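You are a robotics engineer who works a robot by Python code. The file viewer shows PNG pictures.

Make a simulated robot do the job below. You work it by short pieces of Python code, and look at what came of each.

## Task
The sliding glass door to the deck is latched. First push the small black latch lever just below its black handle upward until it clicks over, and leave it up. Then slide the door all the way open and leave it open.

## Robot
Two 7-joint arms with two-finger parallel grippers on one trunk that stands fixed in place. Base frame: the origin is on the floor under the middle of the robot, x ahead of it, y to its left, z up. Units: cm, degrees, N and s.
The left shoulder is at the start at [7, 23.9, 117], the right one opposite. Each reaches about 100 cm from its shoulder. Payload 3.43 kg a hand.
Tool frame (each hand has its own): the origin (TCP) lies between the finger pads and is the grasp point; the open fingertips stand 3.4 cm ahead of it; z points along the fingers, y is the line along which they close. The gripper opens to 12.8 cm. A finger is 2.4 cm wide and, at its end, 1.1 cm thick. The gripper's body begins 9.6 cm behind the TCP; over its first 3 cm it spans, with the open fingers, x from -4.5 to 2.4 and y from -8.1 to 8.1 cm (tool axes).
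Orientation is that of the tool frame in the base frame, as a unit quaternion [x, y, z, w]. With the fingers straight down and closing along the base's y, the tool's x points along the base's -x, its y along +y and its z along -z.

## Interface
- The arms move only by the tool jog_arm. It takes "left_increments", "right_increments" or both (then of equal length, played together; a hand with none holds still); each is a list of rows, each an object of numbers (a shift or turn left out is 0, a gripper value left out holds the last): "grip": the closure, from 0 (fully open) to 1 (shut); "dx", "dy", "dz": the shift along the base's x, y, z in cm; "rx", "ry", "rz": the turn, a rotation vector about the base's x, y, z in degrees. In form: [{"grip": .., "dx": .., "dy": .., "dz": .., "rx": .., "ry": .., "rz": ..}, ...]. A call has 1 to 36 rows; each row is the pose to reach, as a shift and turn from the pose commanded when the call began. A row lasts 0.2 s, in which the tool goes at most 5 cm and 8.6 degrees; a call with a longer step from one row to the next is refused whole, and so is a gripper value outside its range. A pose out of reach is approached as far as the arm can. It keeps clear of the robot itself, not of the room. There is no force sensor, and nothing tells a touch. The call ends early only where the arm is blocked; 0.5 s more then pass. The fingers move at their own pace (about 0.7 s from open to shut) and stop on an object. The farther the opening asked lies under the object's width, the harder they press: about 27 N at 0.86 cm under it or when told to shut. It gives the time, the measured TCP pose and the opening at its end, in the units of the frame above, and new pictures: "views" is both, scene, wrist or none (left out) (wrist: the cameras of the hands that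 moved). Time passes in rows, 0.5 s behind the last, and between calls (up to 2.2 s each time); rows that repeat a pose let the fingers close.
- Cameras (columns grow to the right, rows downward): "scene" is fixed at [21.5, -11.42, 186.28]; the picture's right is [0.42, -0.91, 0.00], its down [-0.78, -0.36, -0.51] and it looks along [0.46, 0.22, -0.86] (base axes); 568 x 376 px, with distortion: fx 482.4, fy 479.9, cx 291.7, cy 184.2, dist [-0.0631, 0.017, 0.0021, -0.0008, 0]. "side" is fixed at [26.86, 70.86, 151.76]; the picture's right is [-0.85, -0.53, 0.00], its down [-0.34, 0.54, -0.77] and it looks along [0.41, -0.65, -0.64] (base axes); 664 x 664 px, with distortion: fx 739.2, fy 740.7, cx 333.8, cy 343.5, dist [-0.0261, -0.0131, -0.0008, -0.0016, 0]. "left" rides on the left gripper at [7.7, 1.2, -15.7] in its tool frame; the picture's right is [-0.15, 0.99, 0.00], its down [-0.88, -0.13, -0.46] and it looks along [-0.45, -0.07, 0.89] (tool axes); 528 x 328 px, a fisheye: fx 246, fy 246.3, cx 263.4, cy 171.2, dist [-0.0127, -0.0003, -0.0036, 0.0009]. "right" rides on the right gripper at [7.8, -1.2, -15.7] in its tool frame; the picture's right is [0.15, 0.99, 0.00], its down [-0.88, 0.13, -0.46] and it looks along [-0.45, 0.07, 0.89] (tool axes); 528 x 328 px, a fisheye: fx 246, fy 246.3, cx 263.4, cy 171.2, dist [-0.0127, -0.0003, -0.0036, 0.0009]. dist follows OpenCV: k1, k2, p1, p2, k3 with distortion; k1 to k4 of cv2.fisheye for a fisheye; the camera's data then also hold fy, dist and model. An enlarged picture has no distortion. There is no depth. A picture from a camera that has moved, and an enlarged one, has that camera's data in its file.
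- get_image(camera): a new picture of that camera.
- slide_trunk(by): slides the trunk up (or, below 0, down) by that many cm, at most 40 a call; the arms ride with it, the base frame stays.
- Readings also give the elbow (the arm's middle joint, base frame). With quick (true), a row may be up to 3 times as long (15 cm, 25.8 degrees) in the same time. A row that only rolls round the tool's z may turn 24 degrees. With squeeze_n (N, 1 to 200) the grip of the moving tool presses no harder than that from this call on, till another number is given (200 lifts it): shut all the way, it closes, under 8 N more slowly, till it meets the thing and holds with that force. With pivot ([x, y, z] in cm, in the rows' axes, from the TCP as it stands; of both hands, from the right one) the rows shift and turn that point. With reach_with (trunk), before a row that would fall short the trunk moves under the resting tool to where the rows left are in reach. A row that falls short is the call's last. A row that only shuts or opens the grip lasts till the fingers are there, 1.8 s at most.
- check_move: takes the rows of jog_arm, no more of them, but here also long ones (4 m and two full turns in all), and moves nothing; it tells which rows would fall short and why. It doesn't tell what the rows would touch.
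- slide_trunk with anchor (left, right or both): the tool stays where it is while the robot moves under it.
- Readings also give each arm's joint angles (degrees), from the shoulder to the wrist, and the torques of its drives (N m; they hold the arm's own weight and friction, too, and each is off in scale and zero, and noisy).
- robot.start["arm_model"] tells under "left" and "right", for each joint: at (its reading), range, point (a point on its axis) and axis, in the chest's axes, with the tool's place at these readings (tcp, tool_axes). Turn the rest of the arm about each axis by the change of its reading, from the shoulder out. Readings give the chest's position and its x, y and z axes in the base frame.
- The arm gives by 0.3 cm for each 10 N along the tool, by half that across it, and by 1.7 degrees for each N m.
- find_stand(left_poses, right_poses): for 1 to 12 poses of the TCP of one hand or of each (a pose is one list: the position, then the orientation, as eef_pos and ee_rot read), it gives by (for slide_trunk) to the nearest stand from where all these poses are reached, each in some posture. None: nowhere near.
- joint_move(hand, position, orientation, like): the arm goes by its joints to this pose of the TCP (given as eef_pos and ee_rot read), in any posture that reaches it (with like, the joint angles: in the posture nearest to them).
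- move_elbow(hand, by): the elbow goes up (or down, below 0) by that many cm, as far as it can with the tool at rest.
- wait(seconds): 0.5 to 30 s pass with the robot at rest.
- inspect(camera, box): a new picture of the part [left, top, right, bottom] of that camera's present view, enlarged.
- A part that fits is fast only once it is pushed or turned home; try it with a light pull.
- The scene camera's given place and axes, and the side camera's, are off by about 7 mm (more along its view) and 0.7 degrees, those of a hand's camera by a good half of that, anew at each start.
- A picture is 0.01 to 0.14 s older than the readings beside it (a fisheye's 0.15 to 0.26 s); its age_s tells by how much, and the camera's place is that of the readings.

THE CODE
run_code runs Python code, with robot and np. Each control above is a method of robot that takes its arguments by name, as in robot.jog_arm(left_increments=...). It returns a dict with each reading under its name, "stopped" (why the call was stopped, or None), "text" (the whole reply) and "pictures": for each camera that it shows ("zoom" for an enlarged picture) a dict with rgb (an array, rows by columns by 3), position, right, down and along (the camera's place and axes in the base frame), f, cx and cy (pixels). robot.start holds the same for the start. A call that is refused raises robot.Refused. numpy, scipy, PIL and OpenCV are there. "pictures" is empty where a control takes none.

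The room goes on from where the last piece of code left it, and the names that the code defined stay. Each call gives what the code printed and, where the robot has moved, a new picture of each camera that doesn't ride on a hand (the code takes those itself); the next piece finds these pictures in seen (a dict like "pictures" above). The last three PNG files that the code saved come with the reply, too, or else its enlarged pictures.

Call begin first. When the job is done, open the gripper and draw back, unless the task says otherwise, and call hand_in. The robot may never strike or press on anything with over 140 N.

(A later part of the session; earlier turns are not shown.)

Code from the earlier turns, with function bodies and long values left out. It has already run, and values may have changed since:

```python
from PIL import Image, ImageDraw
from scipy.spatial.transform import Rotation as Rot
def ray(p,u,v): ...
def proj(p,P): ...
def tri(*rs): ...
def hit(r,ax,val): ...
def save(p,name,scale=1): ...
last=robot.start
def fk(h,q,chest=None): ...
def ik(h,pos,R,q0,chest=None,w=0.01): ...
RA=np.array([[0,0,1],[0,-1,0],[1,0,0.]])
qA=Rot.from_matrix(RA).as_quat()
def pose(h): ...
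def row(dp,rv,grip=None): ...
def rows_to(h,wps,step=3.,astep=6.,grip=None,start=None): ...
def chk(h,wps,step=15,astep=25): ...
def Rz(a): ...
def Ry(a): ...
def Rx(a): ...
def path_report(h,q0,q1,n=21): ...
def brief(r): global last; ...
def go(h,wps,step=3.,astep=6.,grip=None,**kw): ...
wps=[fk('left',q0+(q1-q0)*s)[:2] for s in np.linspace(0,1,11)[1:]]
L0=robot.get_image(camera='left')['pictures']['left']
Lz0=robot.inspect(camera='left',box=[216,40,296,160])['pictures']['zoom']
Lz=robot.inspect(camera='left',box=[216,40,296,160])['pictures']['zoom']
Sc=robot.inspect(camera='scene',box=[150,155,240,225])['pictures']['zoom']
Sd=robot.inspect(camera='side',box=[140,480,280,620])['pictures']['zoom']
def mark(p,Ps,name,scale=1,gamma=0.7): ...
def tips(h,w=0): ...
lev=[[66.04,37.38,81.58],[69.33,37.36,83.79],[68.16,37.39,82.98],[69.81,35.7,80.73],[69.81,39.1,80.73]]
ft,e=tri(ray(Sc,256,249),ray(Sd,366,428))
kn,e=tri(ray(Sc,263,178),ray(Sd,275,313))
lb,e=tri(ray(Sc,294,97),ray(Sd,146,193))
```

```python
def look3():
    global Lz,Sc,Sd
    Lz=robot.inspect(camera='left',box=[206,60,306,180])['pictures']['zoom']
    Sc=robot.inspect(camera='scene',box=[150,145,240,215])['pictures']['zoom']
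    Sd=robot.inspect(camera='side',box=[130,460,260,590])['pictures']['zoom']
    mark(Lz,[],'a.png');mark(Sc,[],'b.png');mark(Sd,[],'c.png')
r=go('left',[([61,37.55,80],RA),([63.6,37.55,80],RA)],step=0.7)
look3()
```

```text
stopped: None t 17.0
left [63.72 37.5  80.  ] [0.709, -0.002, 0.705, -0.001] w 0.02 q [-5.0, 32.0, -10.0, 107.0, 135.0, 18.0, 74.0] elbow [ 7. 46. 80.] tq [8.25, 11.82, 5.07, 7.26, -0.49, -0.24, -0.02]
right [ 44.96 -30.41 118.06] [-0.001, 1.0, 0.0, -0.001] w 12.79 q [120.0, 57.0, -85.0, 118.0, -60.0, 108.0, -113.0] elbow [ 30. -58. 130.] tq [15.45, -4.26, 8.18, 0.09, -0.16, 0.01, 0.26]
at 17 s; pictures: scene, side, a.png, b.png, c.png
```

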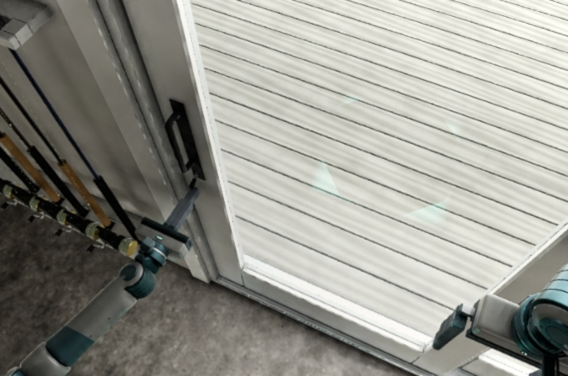

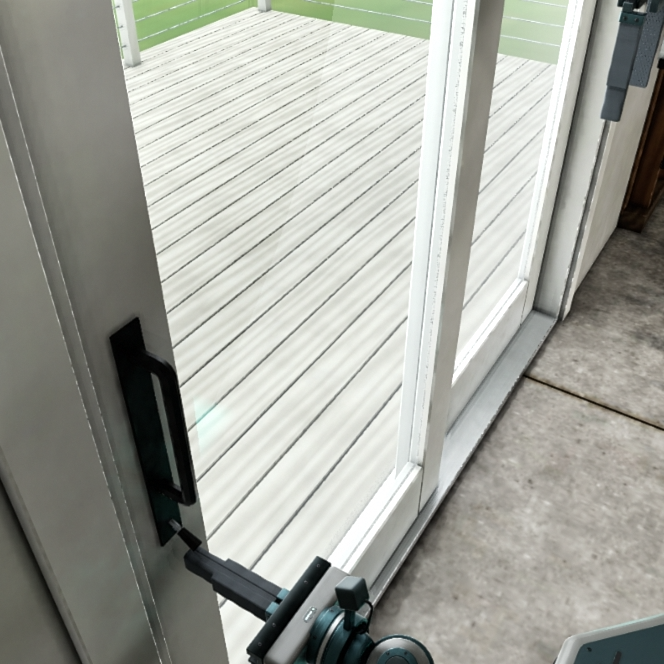

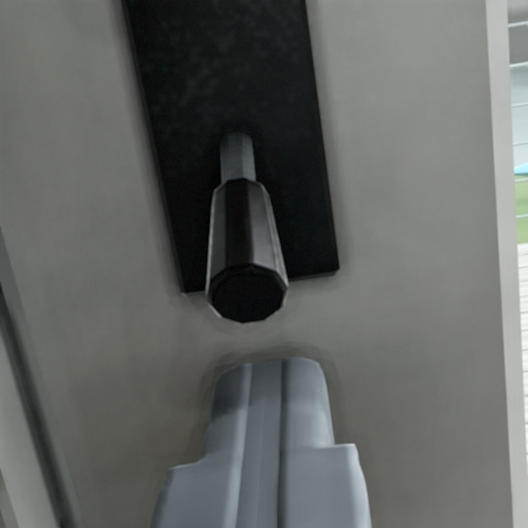

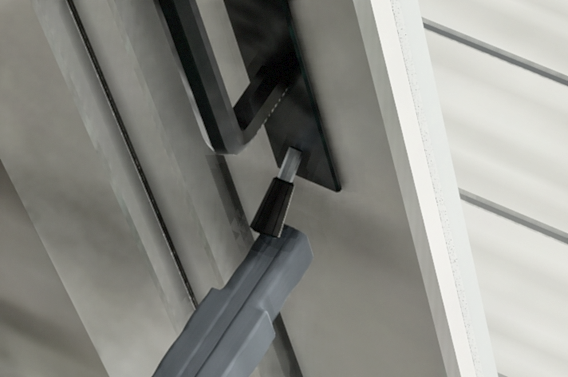

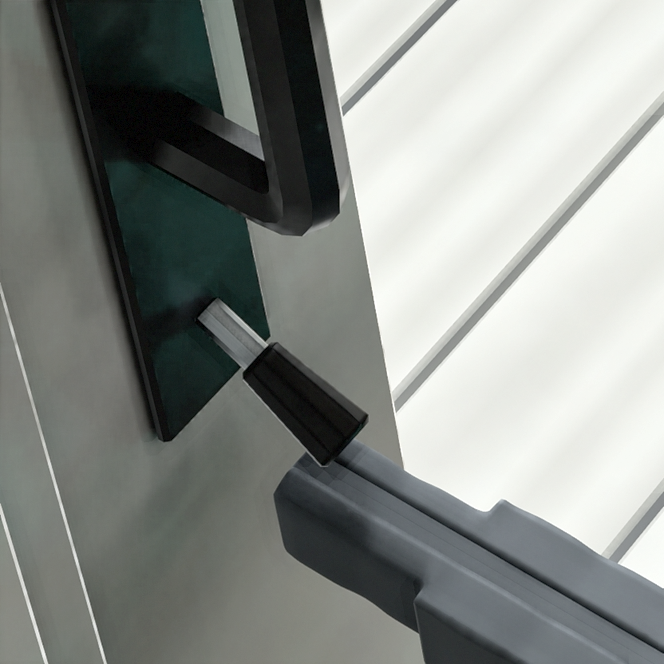

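```python
r=go('left',[([63.6,37.55,82.6],RA)],step=0.3)
look3()
```

```text
stopped: None t 19.1
left [63.63 37.55 82.49] [0.706, -0.001, 0.708, 0.001] w 0.02 q [-4.0, 35.0, -12.0, 111.0, 139.0, 22.0, 74.0] elbow [ 8. 48. 82.] tq [8.05, 12.62, 6.12, 7.28, -0.6, -0.3, 0.01]
right [ 44.94 -30.4  118.07] [-0.001, 1.0, -0.001, -0.001] w 12.79 q [120.0, 57.0, -85.0, 118.0, -60.0, 108.0, -113.0] elbow [ 30. -58. 130.] tq [15.14, -4.59, 8.31, -0.09, -0.23, 0.01, 0.21]
at 19 s; pictures: scene, side, a.png, b.png, c.png
```

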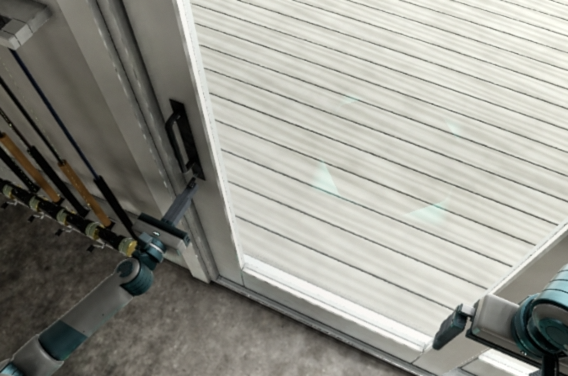

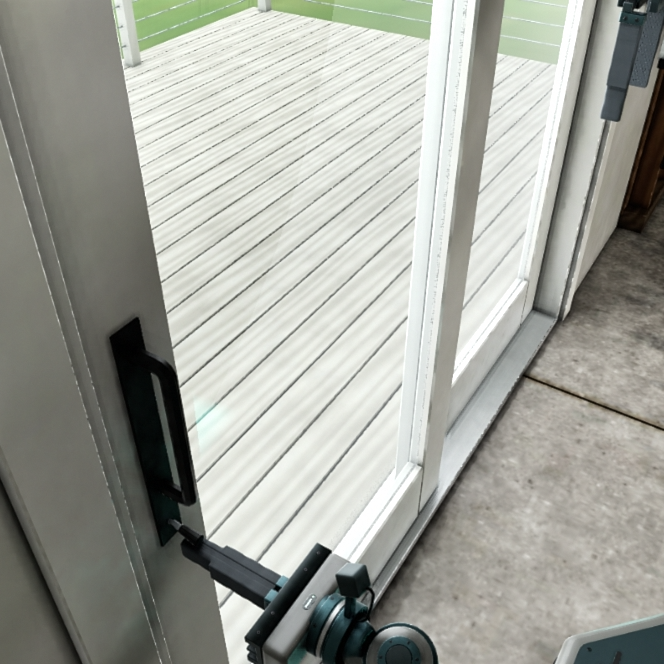

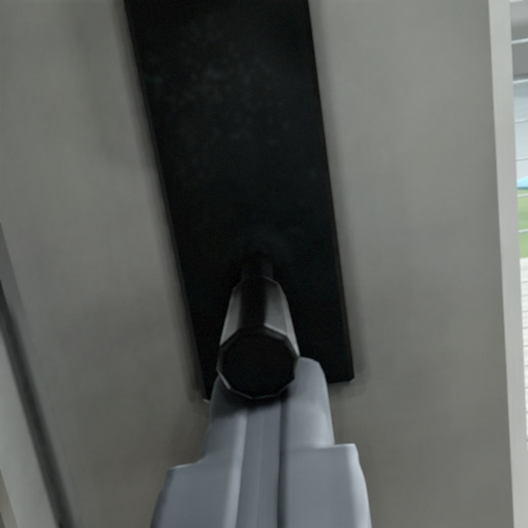

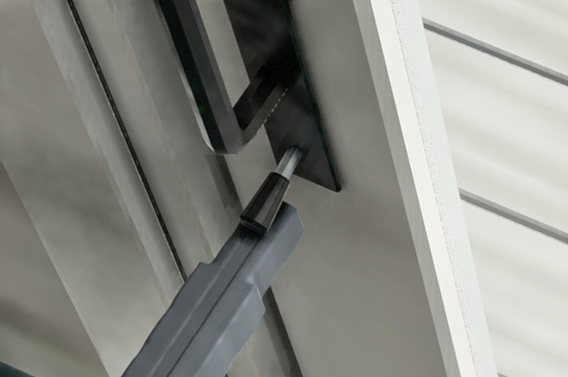

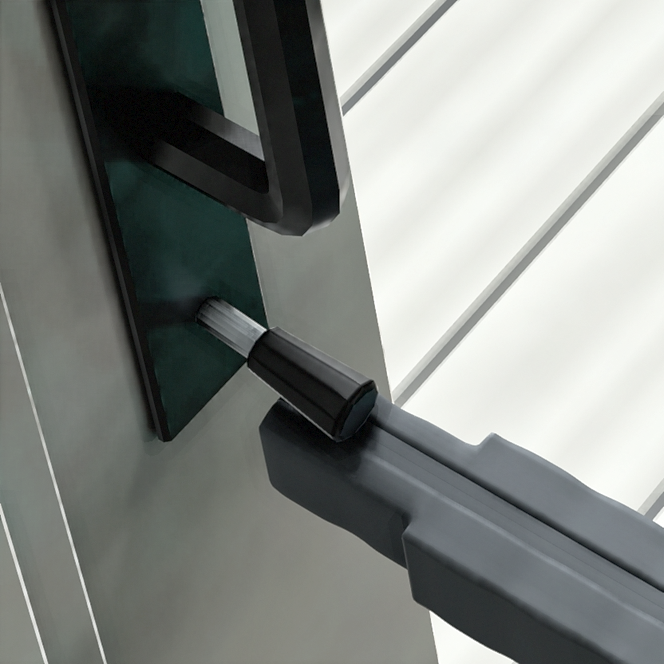

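```python
r=go('left',[([63.6,37.55,83.8],RA)],step=0.2)
look3()
```

```text
stopped: None t 20.8
left [63.54 37.61 83.66] [0.707, 0.003, 0.707, -0.003] w 0.02 q [-4.0, 37.0, -13.0, 113.0, 141.0, 25.0, 73.0] elbow [ 8. 49. 82.] tq [9.34, 12.8, 5.85, 7.67, -0.7, -0.62, -0.03]
right [ 44.94 -30.37 118.08] [-0.001, 1.0, -0.001, -0.001] w 12.79 q [120.0, 57.0, -85.0, 118.0, -60.0, 108.0, -113.0] elbow [ 30. -58. 130.] tq [15.2, -4.18, 8.11, -0.06, -0.27, 0.02, 0.24]
at 21 s; pictures: scene, side, a.png, b.png, c.png
```

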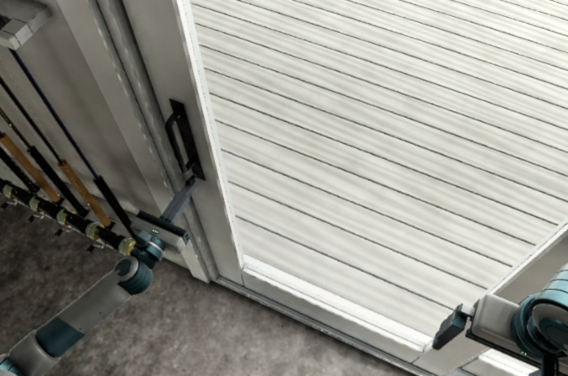

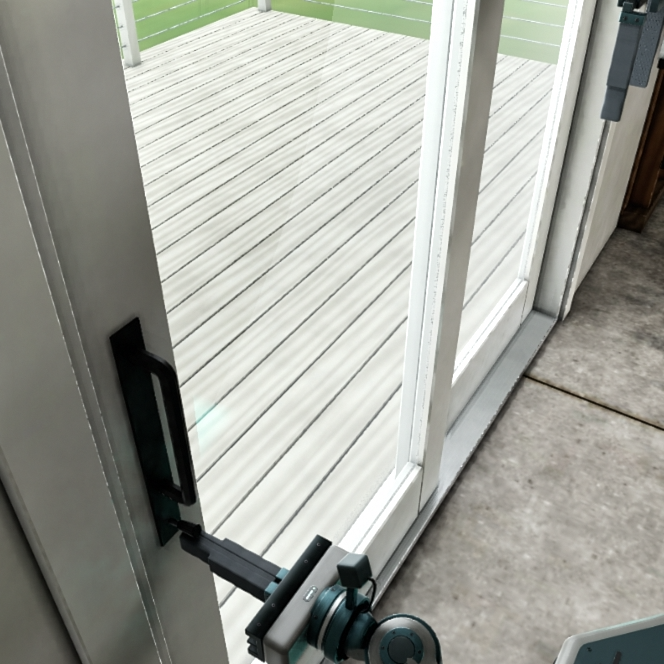

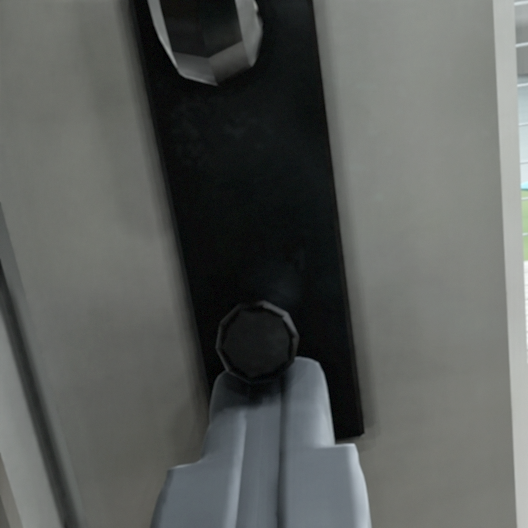

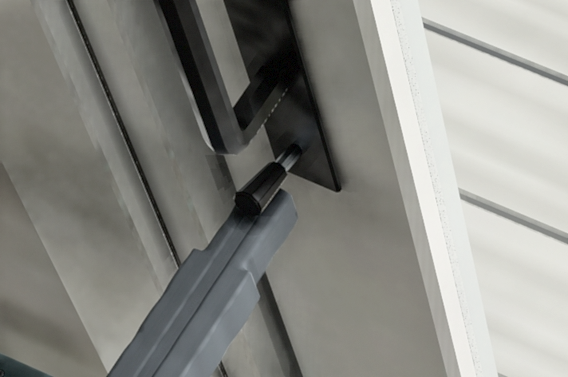

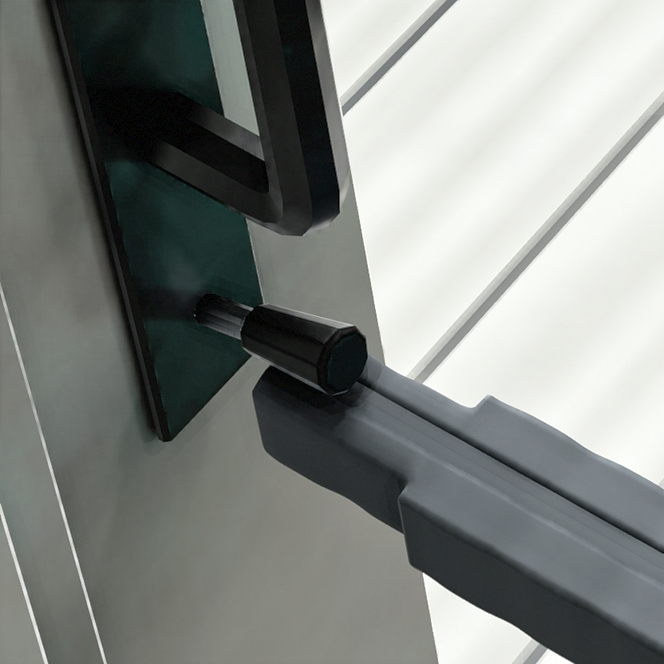

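```python
r=go('left',[([63.6,37.55,84.4],RA)],step=0.15)
look3()
```

```text
stopped: None t 22.3
left [63.69 37.4  84.35] [0.708, 0.0, 0.706, 0.001] w 0.02 q [-3.0, 38.0, -14.0, 114.0, 142.0, 26.0, 72.0] elbow [ 8. 50. 83.] tq [10.66, 13.5, 7.24, 8.53, -1.06, -0.73, -0.02]
right [ 44.97 -30.37 118.06] [-0.001, 1.0, -0.001, -0.001] w 12.79 q [120.0, 57.0, -85.0, 118.0, -60.0, 108.0, -113.0] elbow [ 30. -58. 130.] tq [15.66, -5.14, 8.34, -0.39, -0.21, 0.11, 0.22]
at 22 s; pictures: scene, side, a.png, b.png, c.png
```

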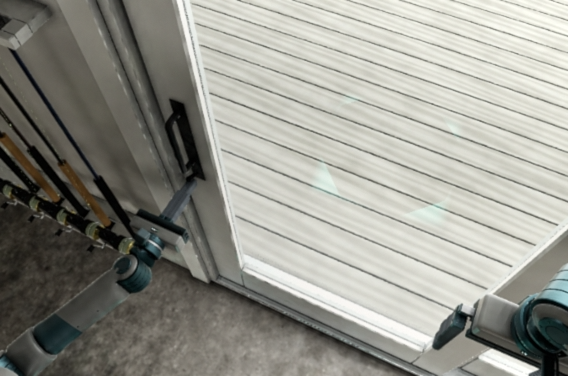

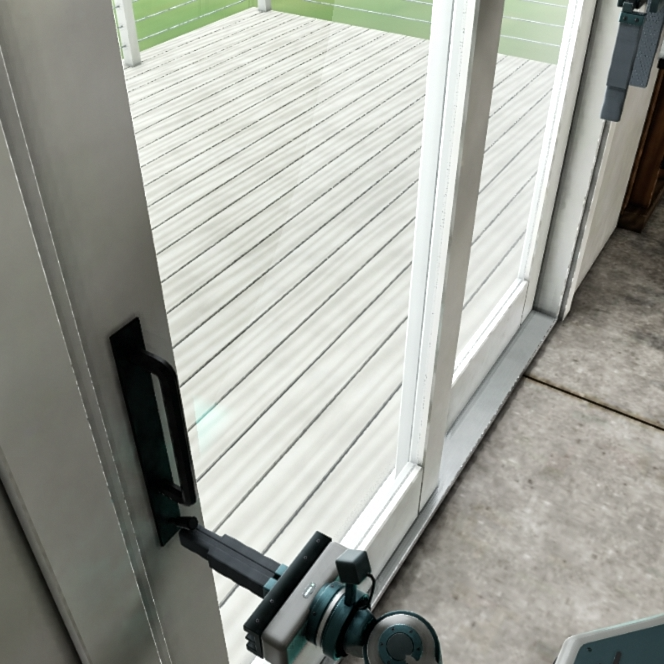

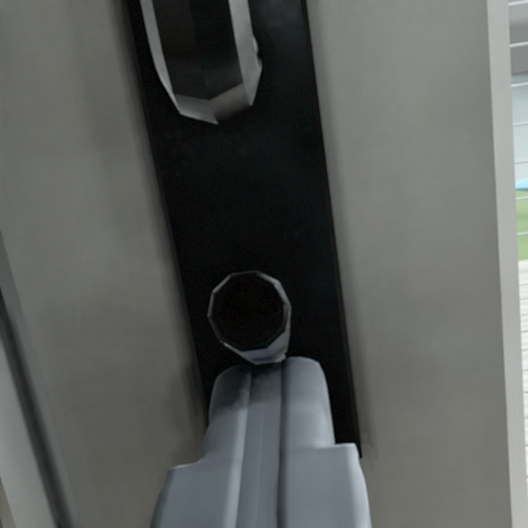

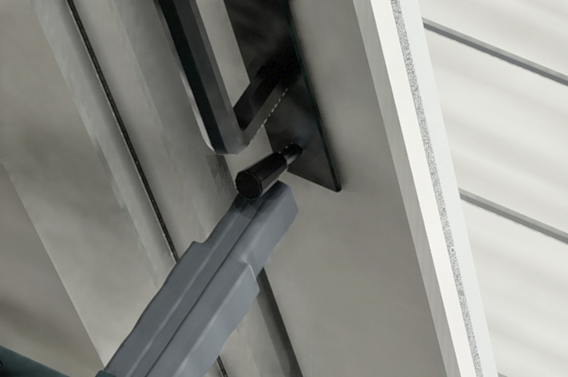

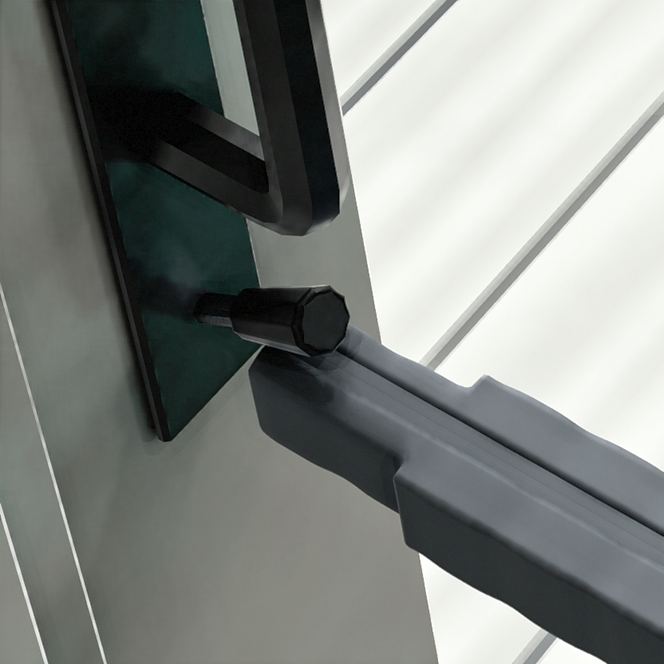

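```python
def ang(u,v,p=None):
    p=Sd if p is None else p
    k=hit(ray(p,u,v),1,37.37);b=hit(ray(p,205,310),1,37.37)
    return k,np.degrees(np.arctan2(k[2]-b[2],b[0]-k[0])),np.linalg.norm(k-b)
for uv in [(348,441),(357,411),(346,360),(324,319)]: print(ang(*uv))
r=go('left',[([63.6,37.5,84.8],RA)],step=0.12)
look3()
```

```text
(array([65.69, 37.37, 81.69]), np.float64(-27.874340446173722), np.float64(4.274630290637318))
(array([65.22, 37.37, 83.15]), np.float64(-7.291465314771026), np.float64(4.287109919611077))
(array([65.25, 37.37, 84.94]), np.float64(16.508166739791278), np.float64(4.398533153918376))
(array([65.69, 37.37, 86.06]), np.float64(32.03509243961993), np.float64(4.461998469668626))
stopped: None t 23.1
left [63.67 37.41 84.4 ] [0.713, -0.001, 0.701, 0.002] w 0.02 q [-3.0, 40.0, -14.0, 114.0, 144.0, 27.0, 72.0] elbow [ 9. 51. 83.] tq [17.56, 15.87, 12.99, 12.75, -2.54, -0.98, 0.0]
right [ 45.06 -30.21 118.15] [-0.001, 1.0, -0.001, -0.002] w 12.79 q [120.0, 57.0, -85.0, 118.0, -60.0, 108.0, -113.0] elbow [ 29. -58. 130.] tq [15.59, -4.39, 8.28, 0.0, -0.12, 0.1, 0.27]
at 23 s; pictures: scene, side, a.png, b.png, c.png
```

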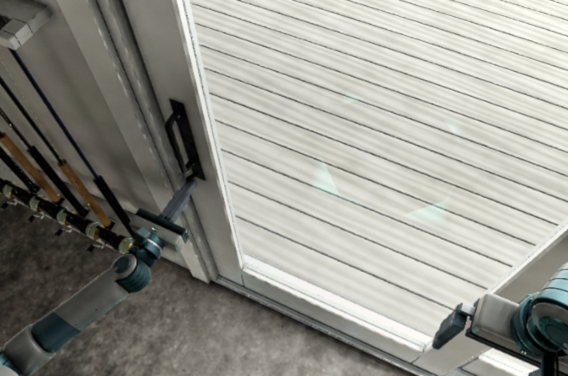

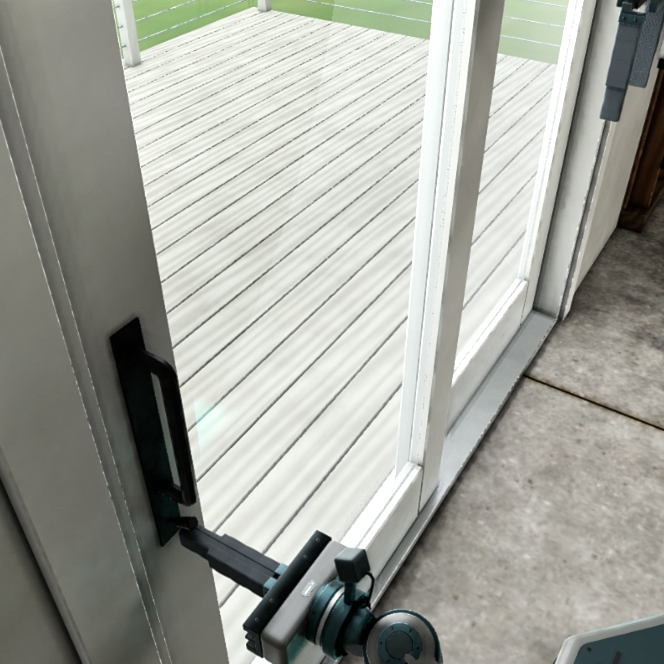

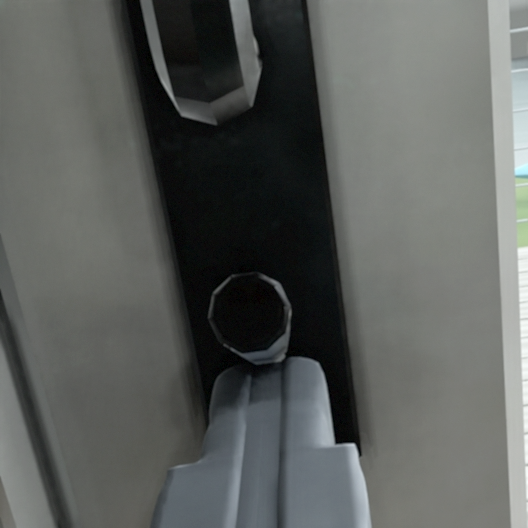

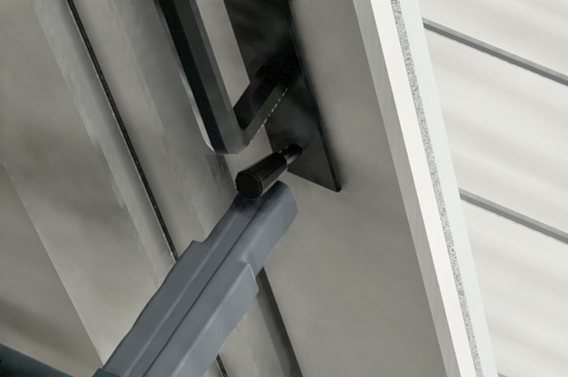

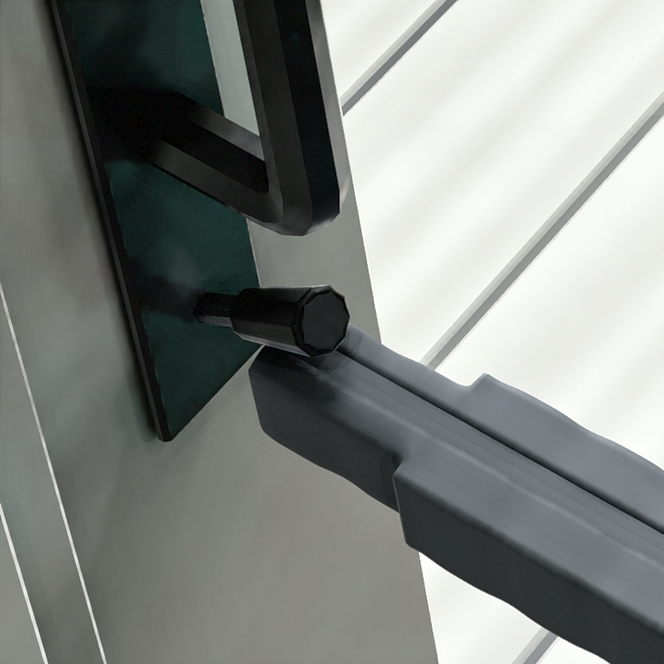

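```python
r=go('left',[([63.3,37.5,83.0],RA),([57,37.5,83.0],RA)],step=0.8)
brief(robot.wait(seconds=1))
look3()
```

```text
stopped: None t 25.6
left [56.91 37.53 83.66] [0.7, -0.002, 0.714, -0.003] w 0.02 q [-15.0, 34.0, -6.0, 120.0, 137.0, 22.0, 73.0] elbow [ 1. 48. 82.] tq [3.75, 11.36, 5.56, 6.88, -0.7, -0.44, 0.08]
right [ 44.75 -30.43 118.13] [-0.001, 1.0, 0.0, -0.001] w 12.79 q [120.0, 57.0, -85.0, 118.0, -60.0, 108.0, -113.0] elbow [ 29. -58. 130.] tq [14.66, -5.17, 8.43, -0.2, -0.32, 0.04, 0.22]
stopped: None t 26.6
left [56.93 37.53 83.63] [0.701, -0.001, 0.713, -0.003] w 0.02 q [-15.0, 34.0, -6.0, 120.0, 137.0, 22.0, 73.0] elbow [ 1. 48. 82.] tq [4.47, 11.63, 5.19, 7.01, -0.63, -0.36, 0.01]
right [ 44.77 -30.43 118.13] [-0.001, 1.0, -0.001, -0.001] w 12.79 q [120.0, 57.0, -85.0, 118.0, -60.0, 108.0, -113.0] elbow [ 29. -58. 130.] tq [15.44, -4.56, 8.21, -0.25, -0.21, 0.01, 0.23]
at 27 s; pictures: scene, side, a.png, b.png, c.png
```

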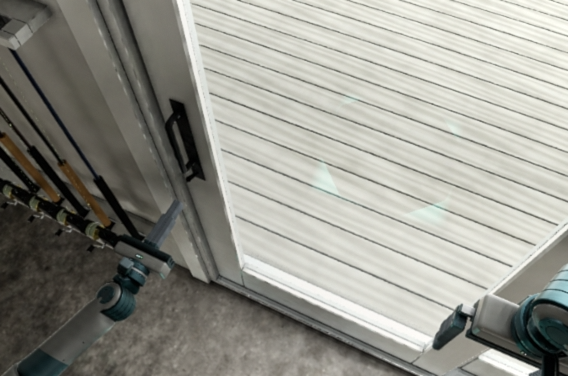

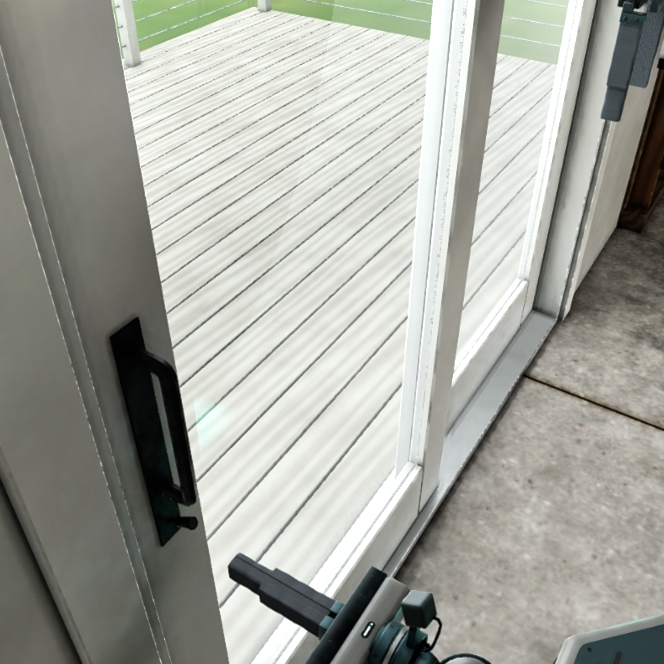

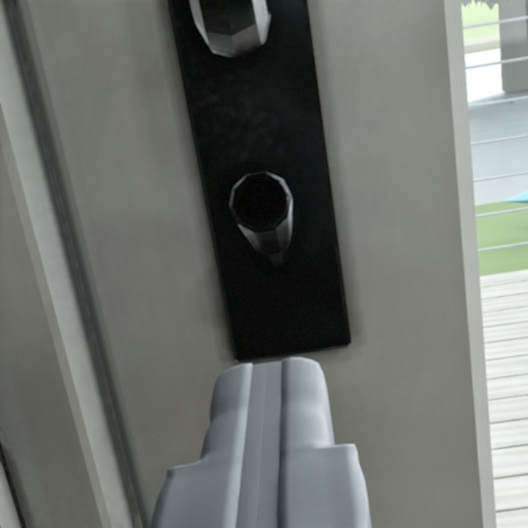

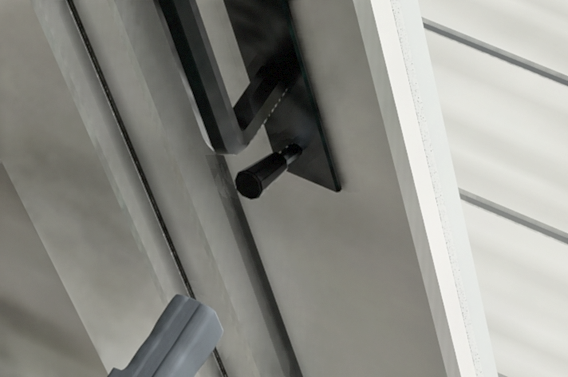

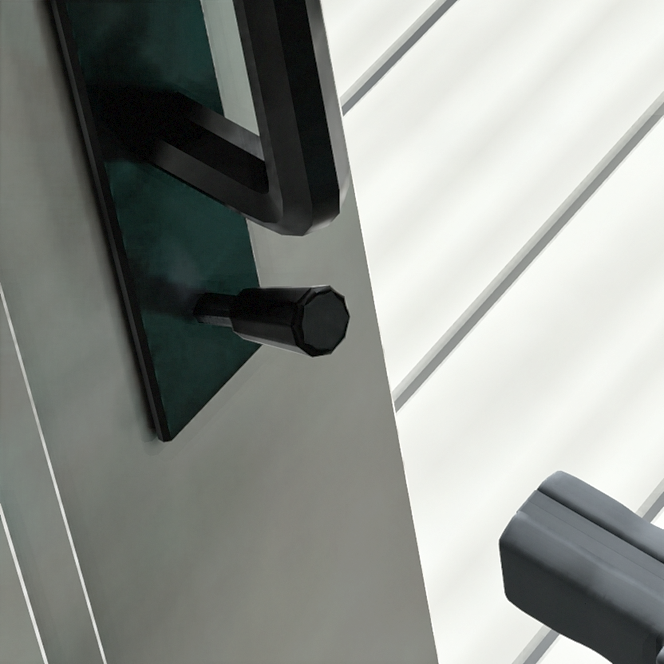

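```python
chk('left',[([56,37.5,100],RA),([64,37.5,100],RA)]+[([64,y,100],RA) for y in range(30,-50,-5)])
print(robot.find_stand(left_poses=[[64,y,100,*qA] for y in (37,20,0,-10)])['text'])
print(robot.find_stand(right_poses=[[64,y,100,*qA] for y in (10,0,-20,-35,-50)])['text'])
for yaw in (-20,-30,-40):
    print(yaw);chk('left',[([56,37.5,100],RA),([64,37.5,100],RA)]+[([64,y,100],Rz(yaw*min(1,(37.5-y)/40))@RA) for y in range(30,-55,-5)])
```

```text
left hand would fall short: row 16, 17, 18, 19 (row 16: the arm would meet the robot's body; short by 1.3 cm and 0.0 degrees; no clear posture reaches the last pose from here; with reach_with the robot looks for a place from which the rows are in reach)
by: 0.0
by: 0.0
-20
left hand would fall short: row 18, 19, 20 (row 18: joint 2 at its end (1 is at the shoulder); short by 1.8 cm and 0.0 degrees; no clear posture reaches the last pose from here; with reach_with the robot looks for a place from which the rows are in reach)
-30
left hand would fall short: row 19, 20 (row 19: joint 2 at its end (1 is at the shoulder); short by 3.9 cm and 0.0 degrees; no clear posture reaches the last pose from here; with reach_with the robot looks for a place from which the rows are in reach)
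-40
left hand would fall short: row 20 (row 20: joint 2 at its end (1 is at the shoulder); short by 4.9 cm and 0.0 degrees; no clear posture reaches the last pose from here; with reach_with the robot looks for a place from which the rows are in reach)
at 27 s; pictures: scene, side
```

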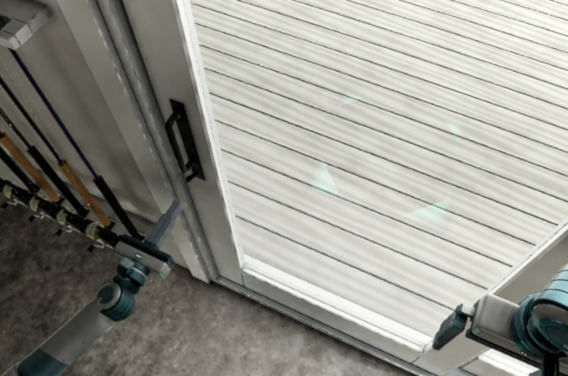

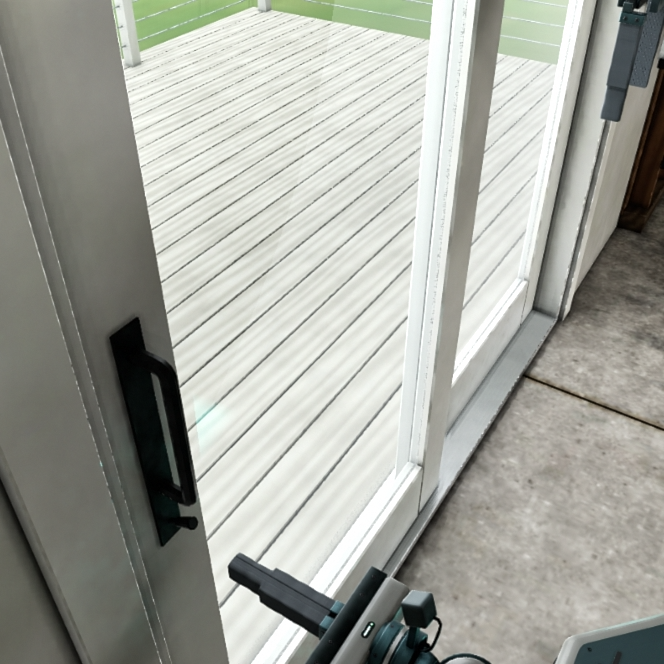

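```python
r=go('left',[([56,37.5,86],RA),([56,37.5,99.5],RA)],step=2,grip=0.62)
brief(robot.wait(seconds=0.5))
L1=robot.get_image(camera='left')['pictures']['left']
Lz=robot.inspect(camera='left',box=[176,20,346,220])['pictures']['zoom']
mark(Lz,[[65,37.5,z] for z in range(92,110,2)]+tips('left',last['left_width']),'a.png')
sd=robot.get_image(camera='side')['pictures']['side']
for uv in [(556,318),(533,310),(425,505),(440,490)]: print(uv,hit(ray(sd,*uv),2,1),hit(ray(sd,*uv),0,70))
save(sd,'c.png',1.5)
```

```text
stopped: None t 28.8
left [56.   37.69 99.37] [0.706, 0.001, 0.708, -0.001] w 4.83 q [-6.0, 60.0, -12.0, 140.0, 156.0, 49.0, 75.0] elbow [ 8. 61. 95.] tq [6.81, 16.62, 7.32, 4.61, -0.96, -0.24, -0.02]
right [ 44.79 -30.4  118.13] [-0.001, 1.0, -0.001, -0.001] w 12.79 q [120.0, 57.0, -85.0, 118.0, -60.0, 108.0, -113.0] elbow [ 29. -58. 130.] tq [15.17, -4.34, 8.48, -0.05, -0.14, 0.04, 0.25]
stopped: None t 29.3
left [56.01 37.69 99.39] [0.705, 0.002, 0.709, -0.001] w 4.83 q [-6.0, 60.0, -12.0, 140.0, 156.0, 49.0, 75.0] elbow [ 8. 61. 95.] tq [5.82, 15.89, 7.19, 4.18, -1.11, -0.39, 0.02]
right [ 44.77 -30.39 118.14] [-0.001, 1.0, -0.001, -0.001] w 12.79 q [120.0, 57.0, -85.0, 118.0, -60.0, 108.0, -113.0] elbow [ 29. -58. 130.] tq [15.23, -4.77, 8.01, -0.27, -0.21, 0.05, 0.2]
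(556, 318) [  67.25 -134.03    1.  ] [  70.   -148.     -9.28]
(533, 310) [  75.37 -134.17    1.  ] [  70.   -111.46   17.7 ]
(425, 505) [ 69.7 -41.3   1. ] [ 70.   -42.1   -0.07]
(440, 490) [ 68.57 -47.67   1.  ] [ 70.   -51.74  -4.18]
at 29 s; pictures: scene, side, a.png, c.png
```

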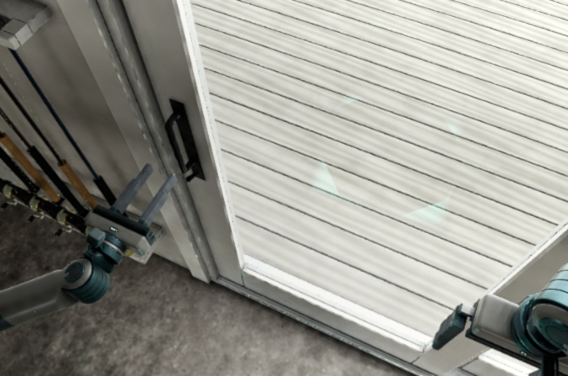

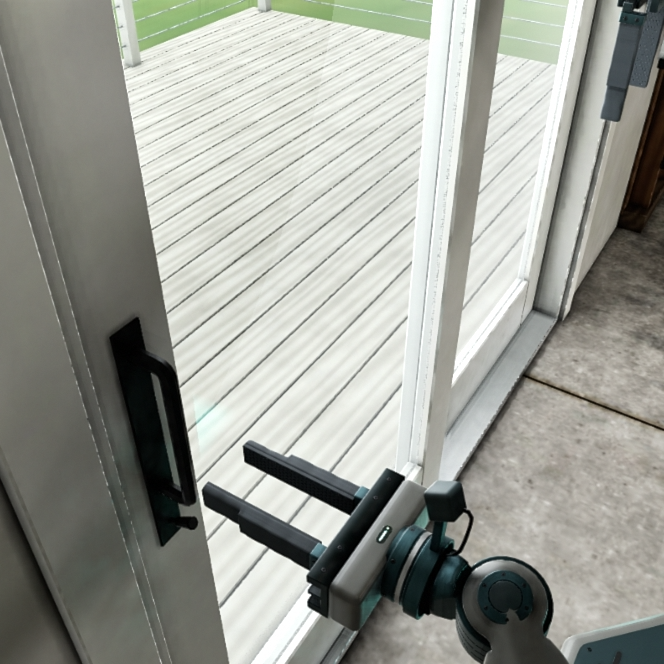

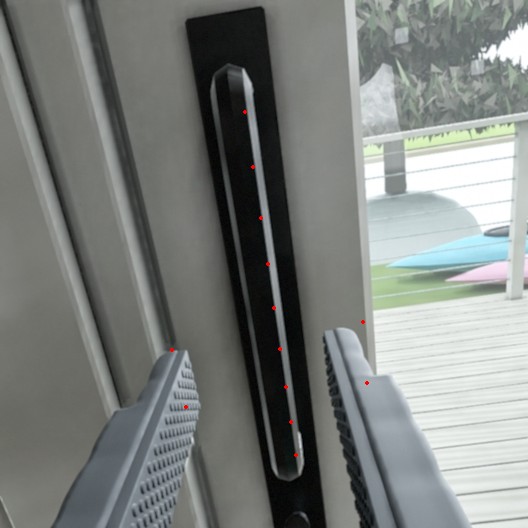

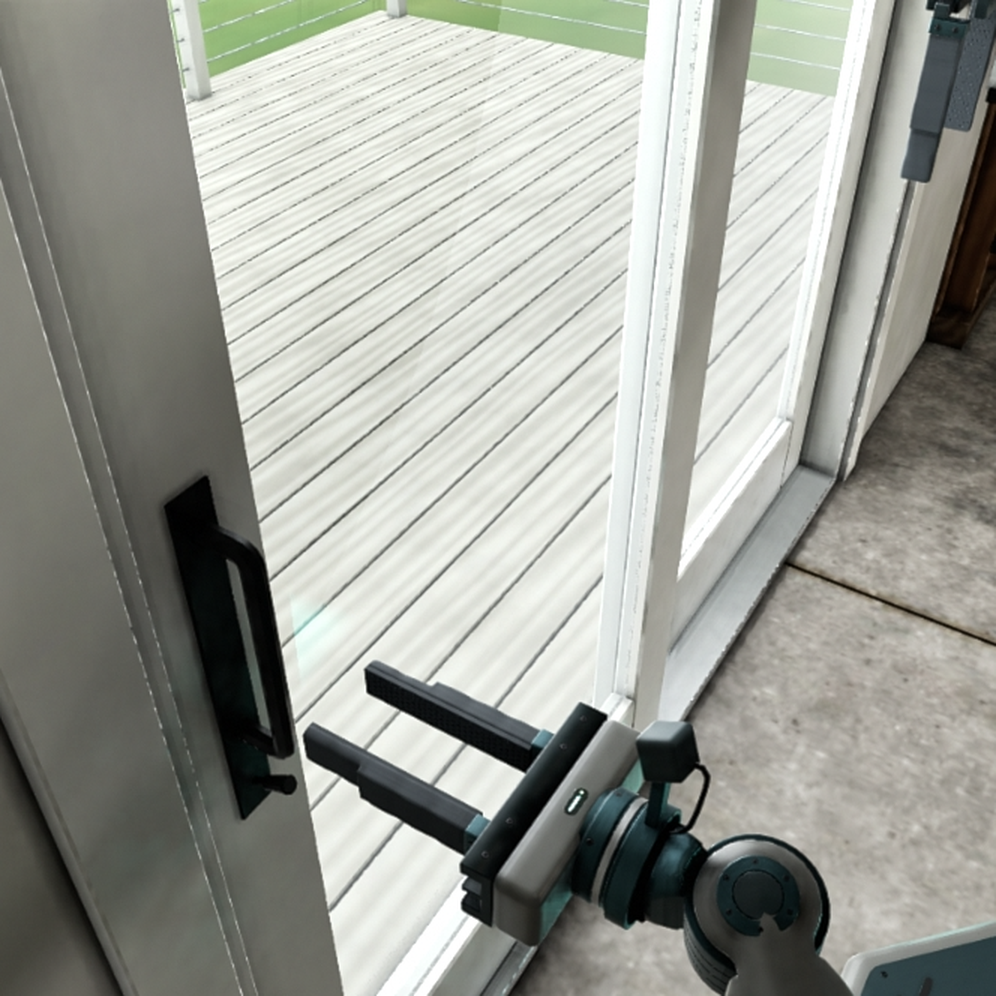

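```python
r=go('left',[([62,37.5,99.5],RA),([63.8,37.5,99.5],RA)],step=1)
Lz=robot.inspect(camera='left',box=[176,20,346,220])['pictures']['zoom']
Sc=robot.inspect(camera='scene',box=[120,90,240,200])['pictures']['zoom']
Sd=robot.inspect(camera='side',box=[100,350,300,550])['pictures']['zoom']
mark(Lz,[],'a.png');mark(Sc,[],'b.png');mark(Sd,[],'c.png')
```

```text
stopped: None t 31.3
left [63.76 37.38 99.58] [0.708, -0.001, 0.707, 0.004] w 4.83 q [11.0, 57.0, -23.0, 129.0, 161.0, 47.0, 73.0] elbow [15. 59. 94.] tq [11.14, 15.3, 7.69, 3.85, -0.92, -0.37, -0.03]
right [ 44.79 -30.4  118.13] [-0.001, 1.0, -0.001, -0.001] w 12.79 q [120.0, 57.0, -85.0, 118.0, -60.0, 108.0, -113.0] elbow [ 29. -58. 130.] tq [15.58, -4.16, 8.11, 0.0, -0.15, 0.02, 0.23]
at 31 s; pictures: scene, side, a.png, b.png, c.png
```

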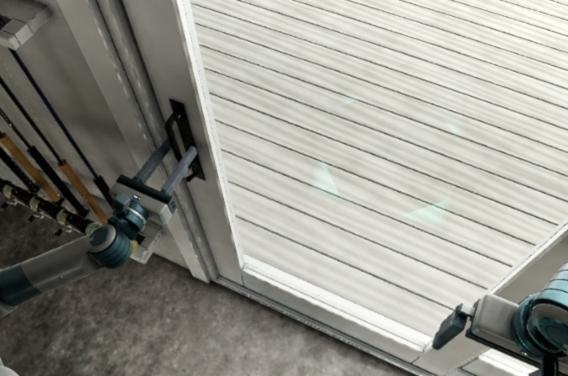

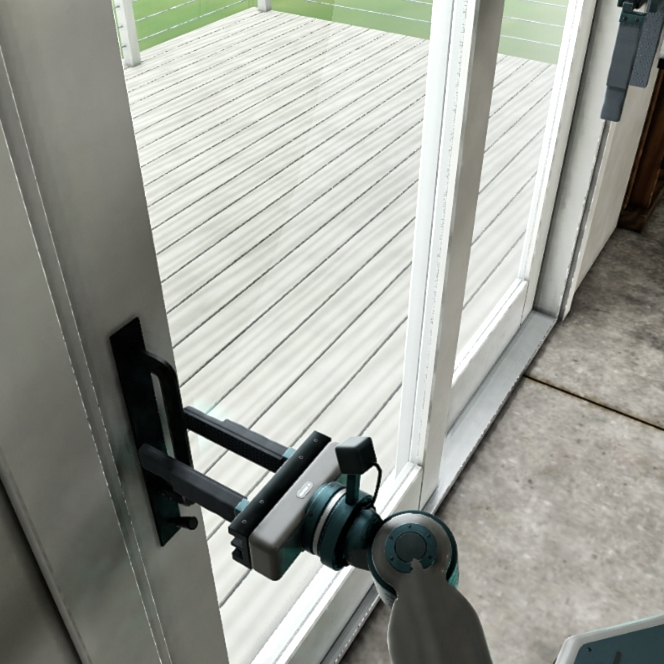

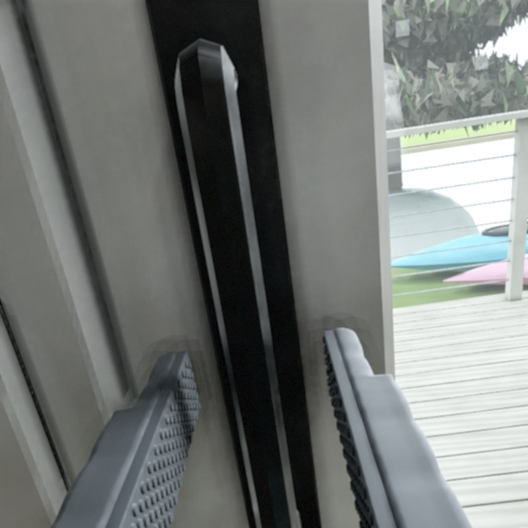

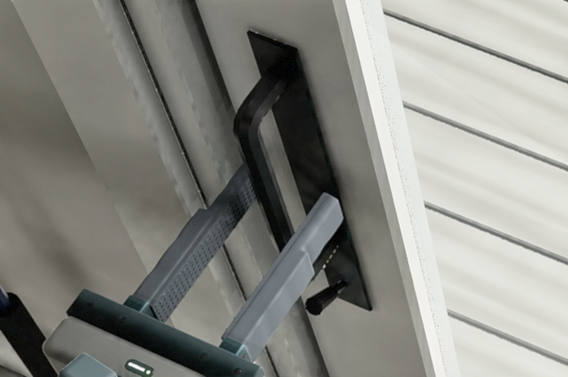

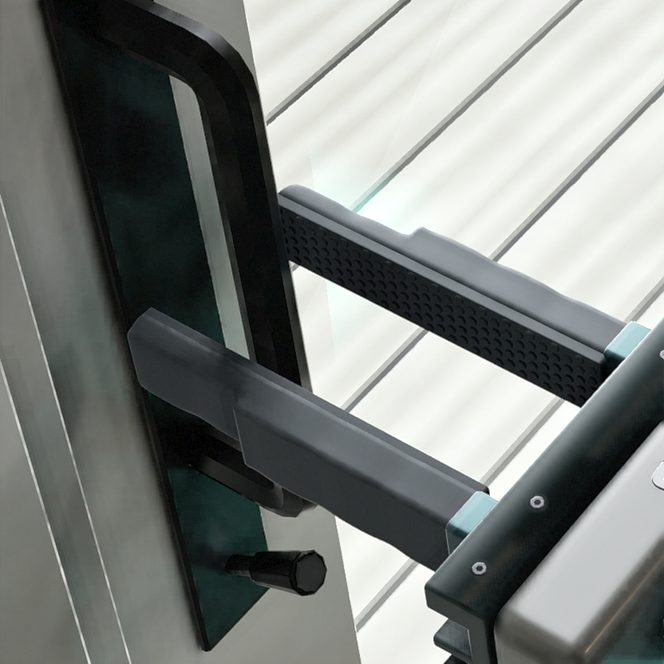

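```python
def jac(h,q):
    q=np.array(q,float);p,R,_=fk(h,q);J=np.zeros((6,7))
    for i in range(7):
        d=q.copy();d[i]+=0.01;p2,R2,_=fk(h,d)
        J[:3,i]=(p2-p)/100/np.radians(0.01);J[3:,i]=Rot.from_matrix(R2@R.T).as_rotvec()/np.radians(0.01)
    return J
def force(h,base):
    J=jac(h,last[h+'_joint angles']);dt=np.array(last[h+'_joint torques'])-base
    W=np.array([0.5,0.5,1,1,3,3,3]);return np.linalg.lstsq(J[:3].T*W[:,None],dt*W,rcond=None)[0]
r=go('left',[([64.2,37.55,99.5],RA)],step=0.5)
base=np.array(last['left_joint torques'])
brief(robot.jog_arm(left_increments=[{'grip':1}]))
print('F',force('left',base))
for i in range(3):
    brief(robot.jog_arm(left_increments=[{'dy':-0.25},{'dy':-0.5}]))
    print('F',force('left',base))
```

```text
stopped: None t 31.9
left [64.15 37.69 99.55] [0.708, 0.001, 0.706, -0.002] w 4.83 q [12.0, 57.0, -24.0, 129.0, 162.0, 47.0, 72.0] elbow [15. 59. 94.] tq [11.21, 15.25, 7.69, 3.79, -0.93, -0.36, -0.05]
right [ 44.79 -30.4  118.13] [-0.001, 1.0, -0.001, -0.001] w 12.79 q [120.0, 57.0, -85.0, 118.0, -60.0, 108.0, -113.0] elbow [ 29. -58. 130.] tq [15.23, -5.08, 8.13, -0.17, -0.15, 0.03, 0.22]
stopped: None t 32.7
left [64.22 37.5  99.55] [0.708, 0.0, 0.706, -0.002] w 1.59 q [12.0, 57.0, -24.0, 129.0, 161.0, 47.0, 72.0] elbow [15. 59. 94.] tq [10.77, 16.16, 8.26, 3.46, -0.86, -0.03, 0.0]
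right [ 44.78 -30.43 118.13] [-0.001, 1.0, -0.001, -0.001] w 12.79 q [120.0, 57.0, -85.0, 118.0, -60.0, 108.0, -113.0] elbow [ 29. -58. 130.] tq [15.33, -5.22, 8.36, -0.11, -0.21, 0.04, 0.25]
F [-1.16  1.49 -0.18]
stopped: None t 33.6
left [64.22 37.49 99.55] [0.708, 0.002, 0.706, -0.004] w 1.59 q [13.0, 57.0, -24.0, 129.0, 162.0, 48.0, 72.0] elbow [15. 59. 94.] tq [10.87, 13.79, 5.35, 6.73, -0.12, -2.05, -0.1]
right [ 44.83 -30.14 118.16] [-0.001, 1.0, -0.001, -0.001] w 12.79 q [120.0, 57.0, -85.0, 118.0, -60.0, 108.0, -113.0] elbow [ 30. -58. 130.] tq [15.0, -4.38, 8.33, 0.18, -0.18, 0.1, 0.18]
F [-0.09 -7.85 -1.07]
stopped: None t 34.2
left [64.23 37.48 99.55] [0.708, 0.003, 0.706, -0.004] w 1.59 q [13.0, 56.0, -24.0, 129.0, 162.0, 48.0, 71.0] elbow [15. 59. 93.] tq [11.06, 9.99, 2.42, 10.1, 0.14, -4.3, -0.17]
right [ 44.95 -29.97 118.14] [-0.001, 1.0, -0.002, -0.001] w 12.79 q [120.0, 57.0, -85.0, 118.0, -61.0, 108.0, -113.0] elbow [ 30. -58. 130.] tq [14.58, -4.02, 8.06, -0.46, -0.35, 0.05, 0.18]
F [  1.77 -17.74  -0.57]
stopped: None t 35.1
left [64.23 36.9  99.49] [0.708, 0.004, 0.706, -0.006] w 1.6 q [13.0, 56.0, -25.0, 129.0, 161.0, 50.0, 71.0] elbow [16. 59. 93.] tq [11.89, 11.18, 2.75, 9.55, 0.43, -4.09, -0.14]
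right [ 44.9  -30.22 118.17] [0.0, 1.0, -0.002, -0.001] w 12.79 q [120.0, 57.0, -85.0, 118.0, -61.0, 108.0, -113.0] elbow [ 29. -58. 130.] tq [15.57, -5.35, 8.28, -0.07, -0.18, -0.09, 0.28]
F [  2.95 -17.05  -0.91]
at 35 s; pictures: scene, side
```

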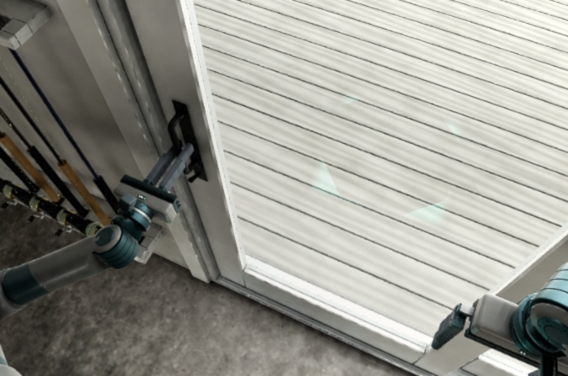

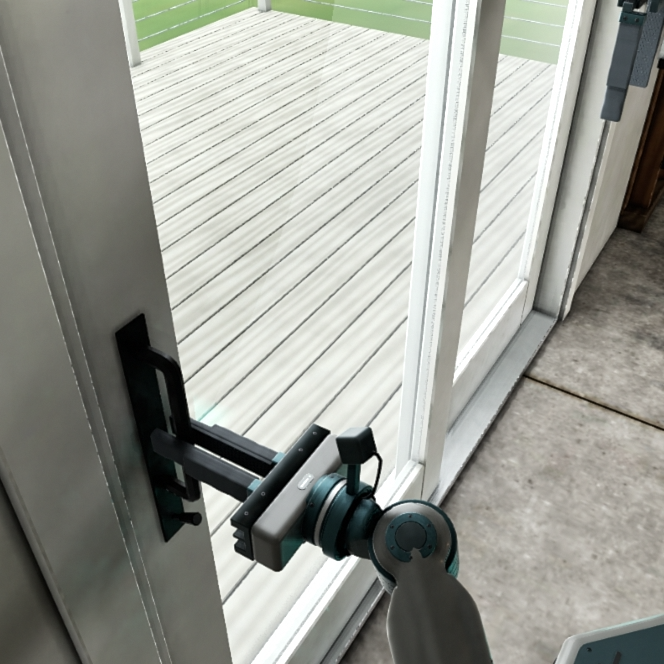

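```python
def slide(h,d,step=0.8,dx=0):
    n=int(np.ceil(abs(d)/step))+2
    s=np.linspace(0,1,n+1)[1:]
    v=np.minimum(1,np.minimum(np.arange(1,n+1),np.arange(n,0,-1))/3.);s=np.cumsum(v)/v.sum()
    return brief(robot.jog_arm(**{h+'_increments':[{'dy':float(d*x),'dx':float(dx*x)} for x in s]}))
slide('left',-3,0.5);print('F',force('left',base))
slide('left',-7,0.8);print('F',force('left',base))
Lz=robot.inspect(camera='left',box=[176,20,346,220])['pictures']['zoom'];mark(Lz,[],'a.png')
```

```text
stopped: None t 37.1
left [64.36 33.85 99.5 ] [0.709, 0.006, 0.705, -0.007] w 1.59 q [16.0, 52.0, -28.0, 131.0, 161.0, 54.0, 67.0] elbow [17. 57. 91.] tq [12.98, 8.49, 3.34, 9.79, -0.08, -4.48, -0.11]
right [ 45.   -30.05 118.25] [-0.001, 1.0, -0.002, -0.001] w 12.79 q [120.0, 57.0, -85.0, 118.0, -61.0, 108.0, -113.0] elbow [ 29. -58. 130.] tq [14.91, -4.86, 8.35, -0.34, -0.19, 0.03, 0.2]
F [  4.02 -18.     2.29]
stopped: None t 39.7
left [64.18 26.86 99.5 ] [0.709, 0.006, 0.705, -0.007] w 1.59 q [21.0, 42.0, -34.0, 133.0, 157.0, 62.0, 60.0] elbow [21. 51. 87.] tq [14.75, 4.3, 1.87, 8.85, 0.22, -4.12, -0.17]
right [ 45.   -30.08 118.24] [-0.001, 1.0, -0.002, -0.001] w 12.79 q [120.0, 57.0, -85.0, 118.0, -60.0, 108.0, -113.0] elbow [ 29. -58. 130.] tq [15.5, -5.11, 8.03, -0.13, -0.26, 0.0, 0.22]
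F [  2.24 -17.97   2.72]
at 40 s; pictures: scene, side, a.png
```

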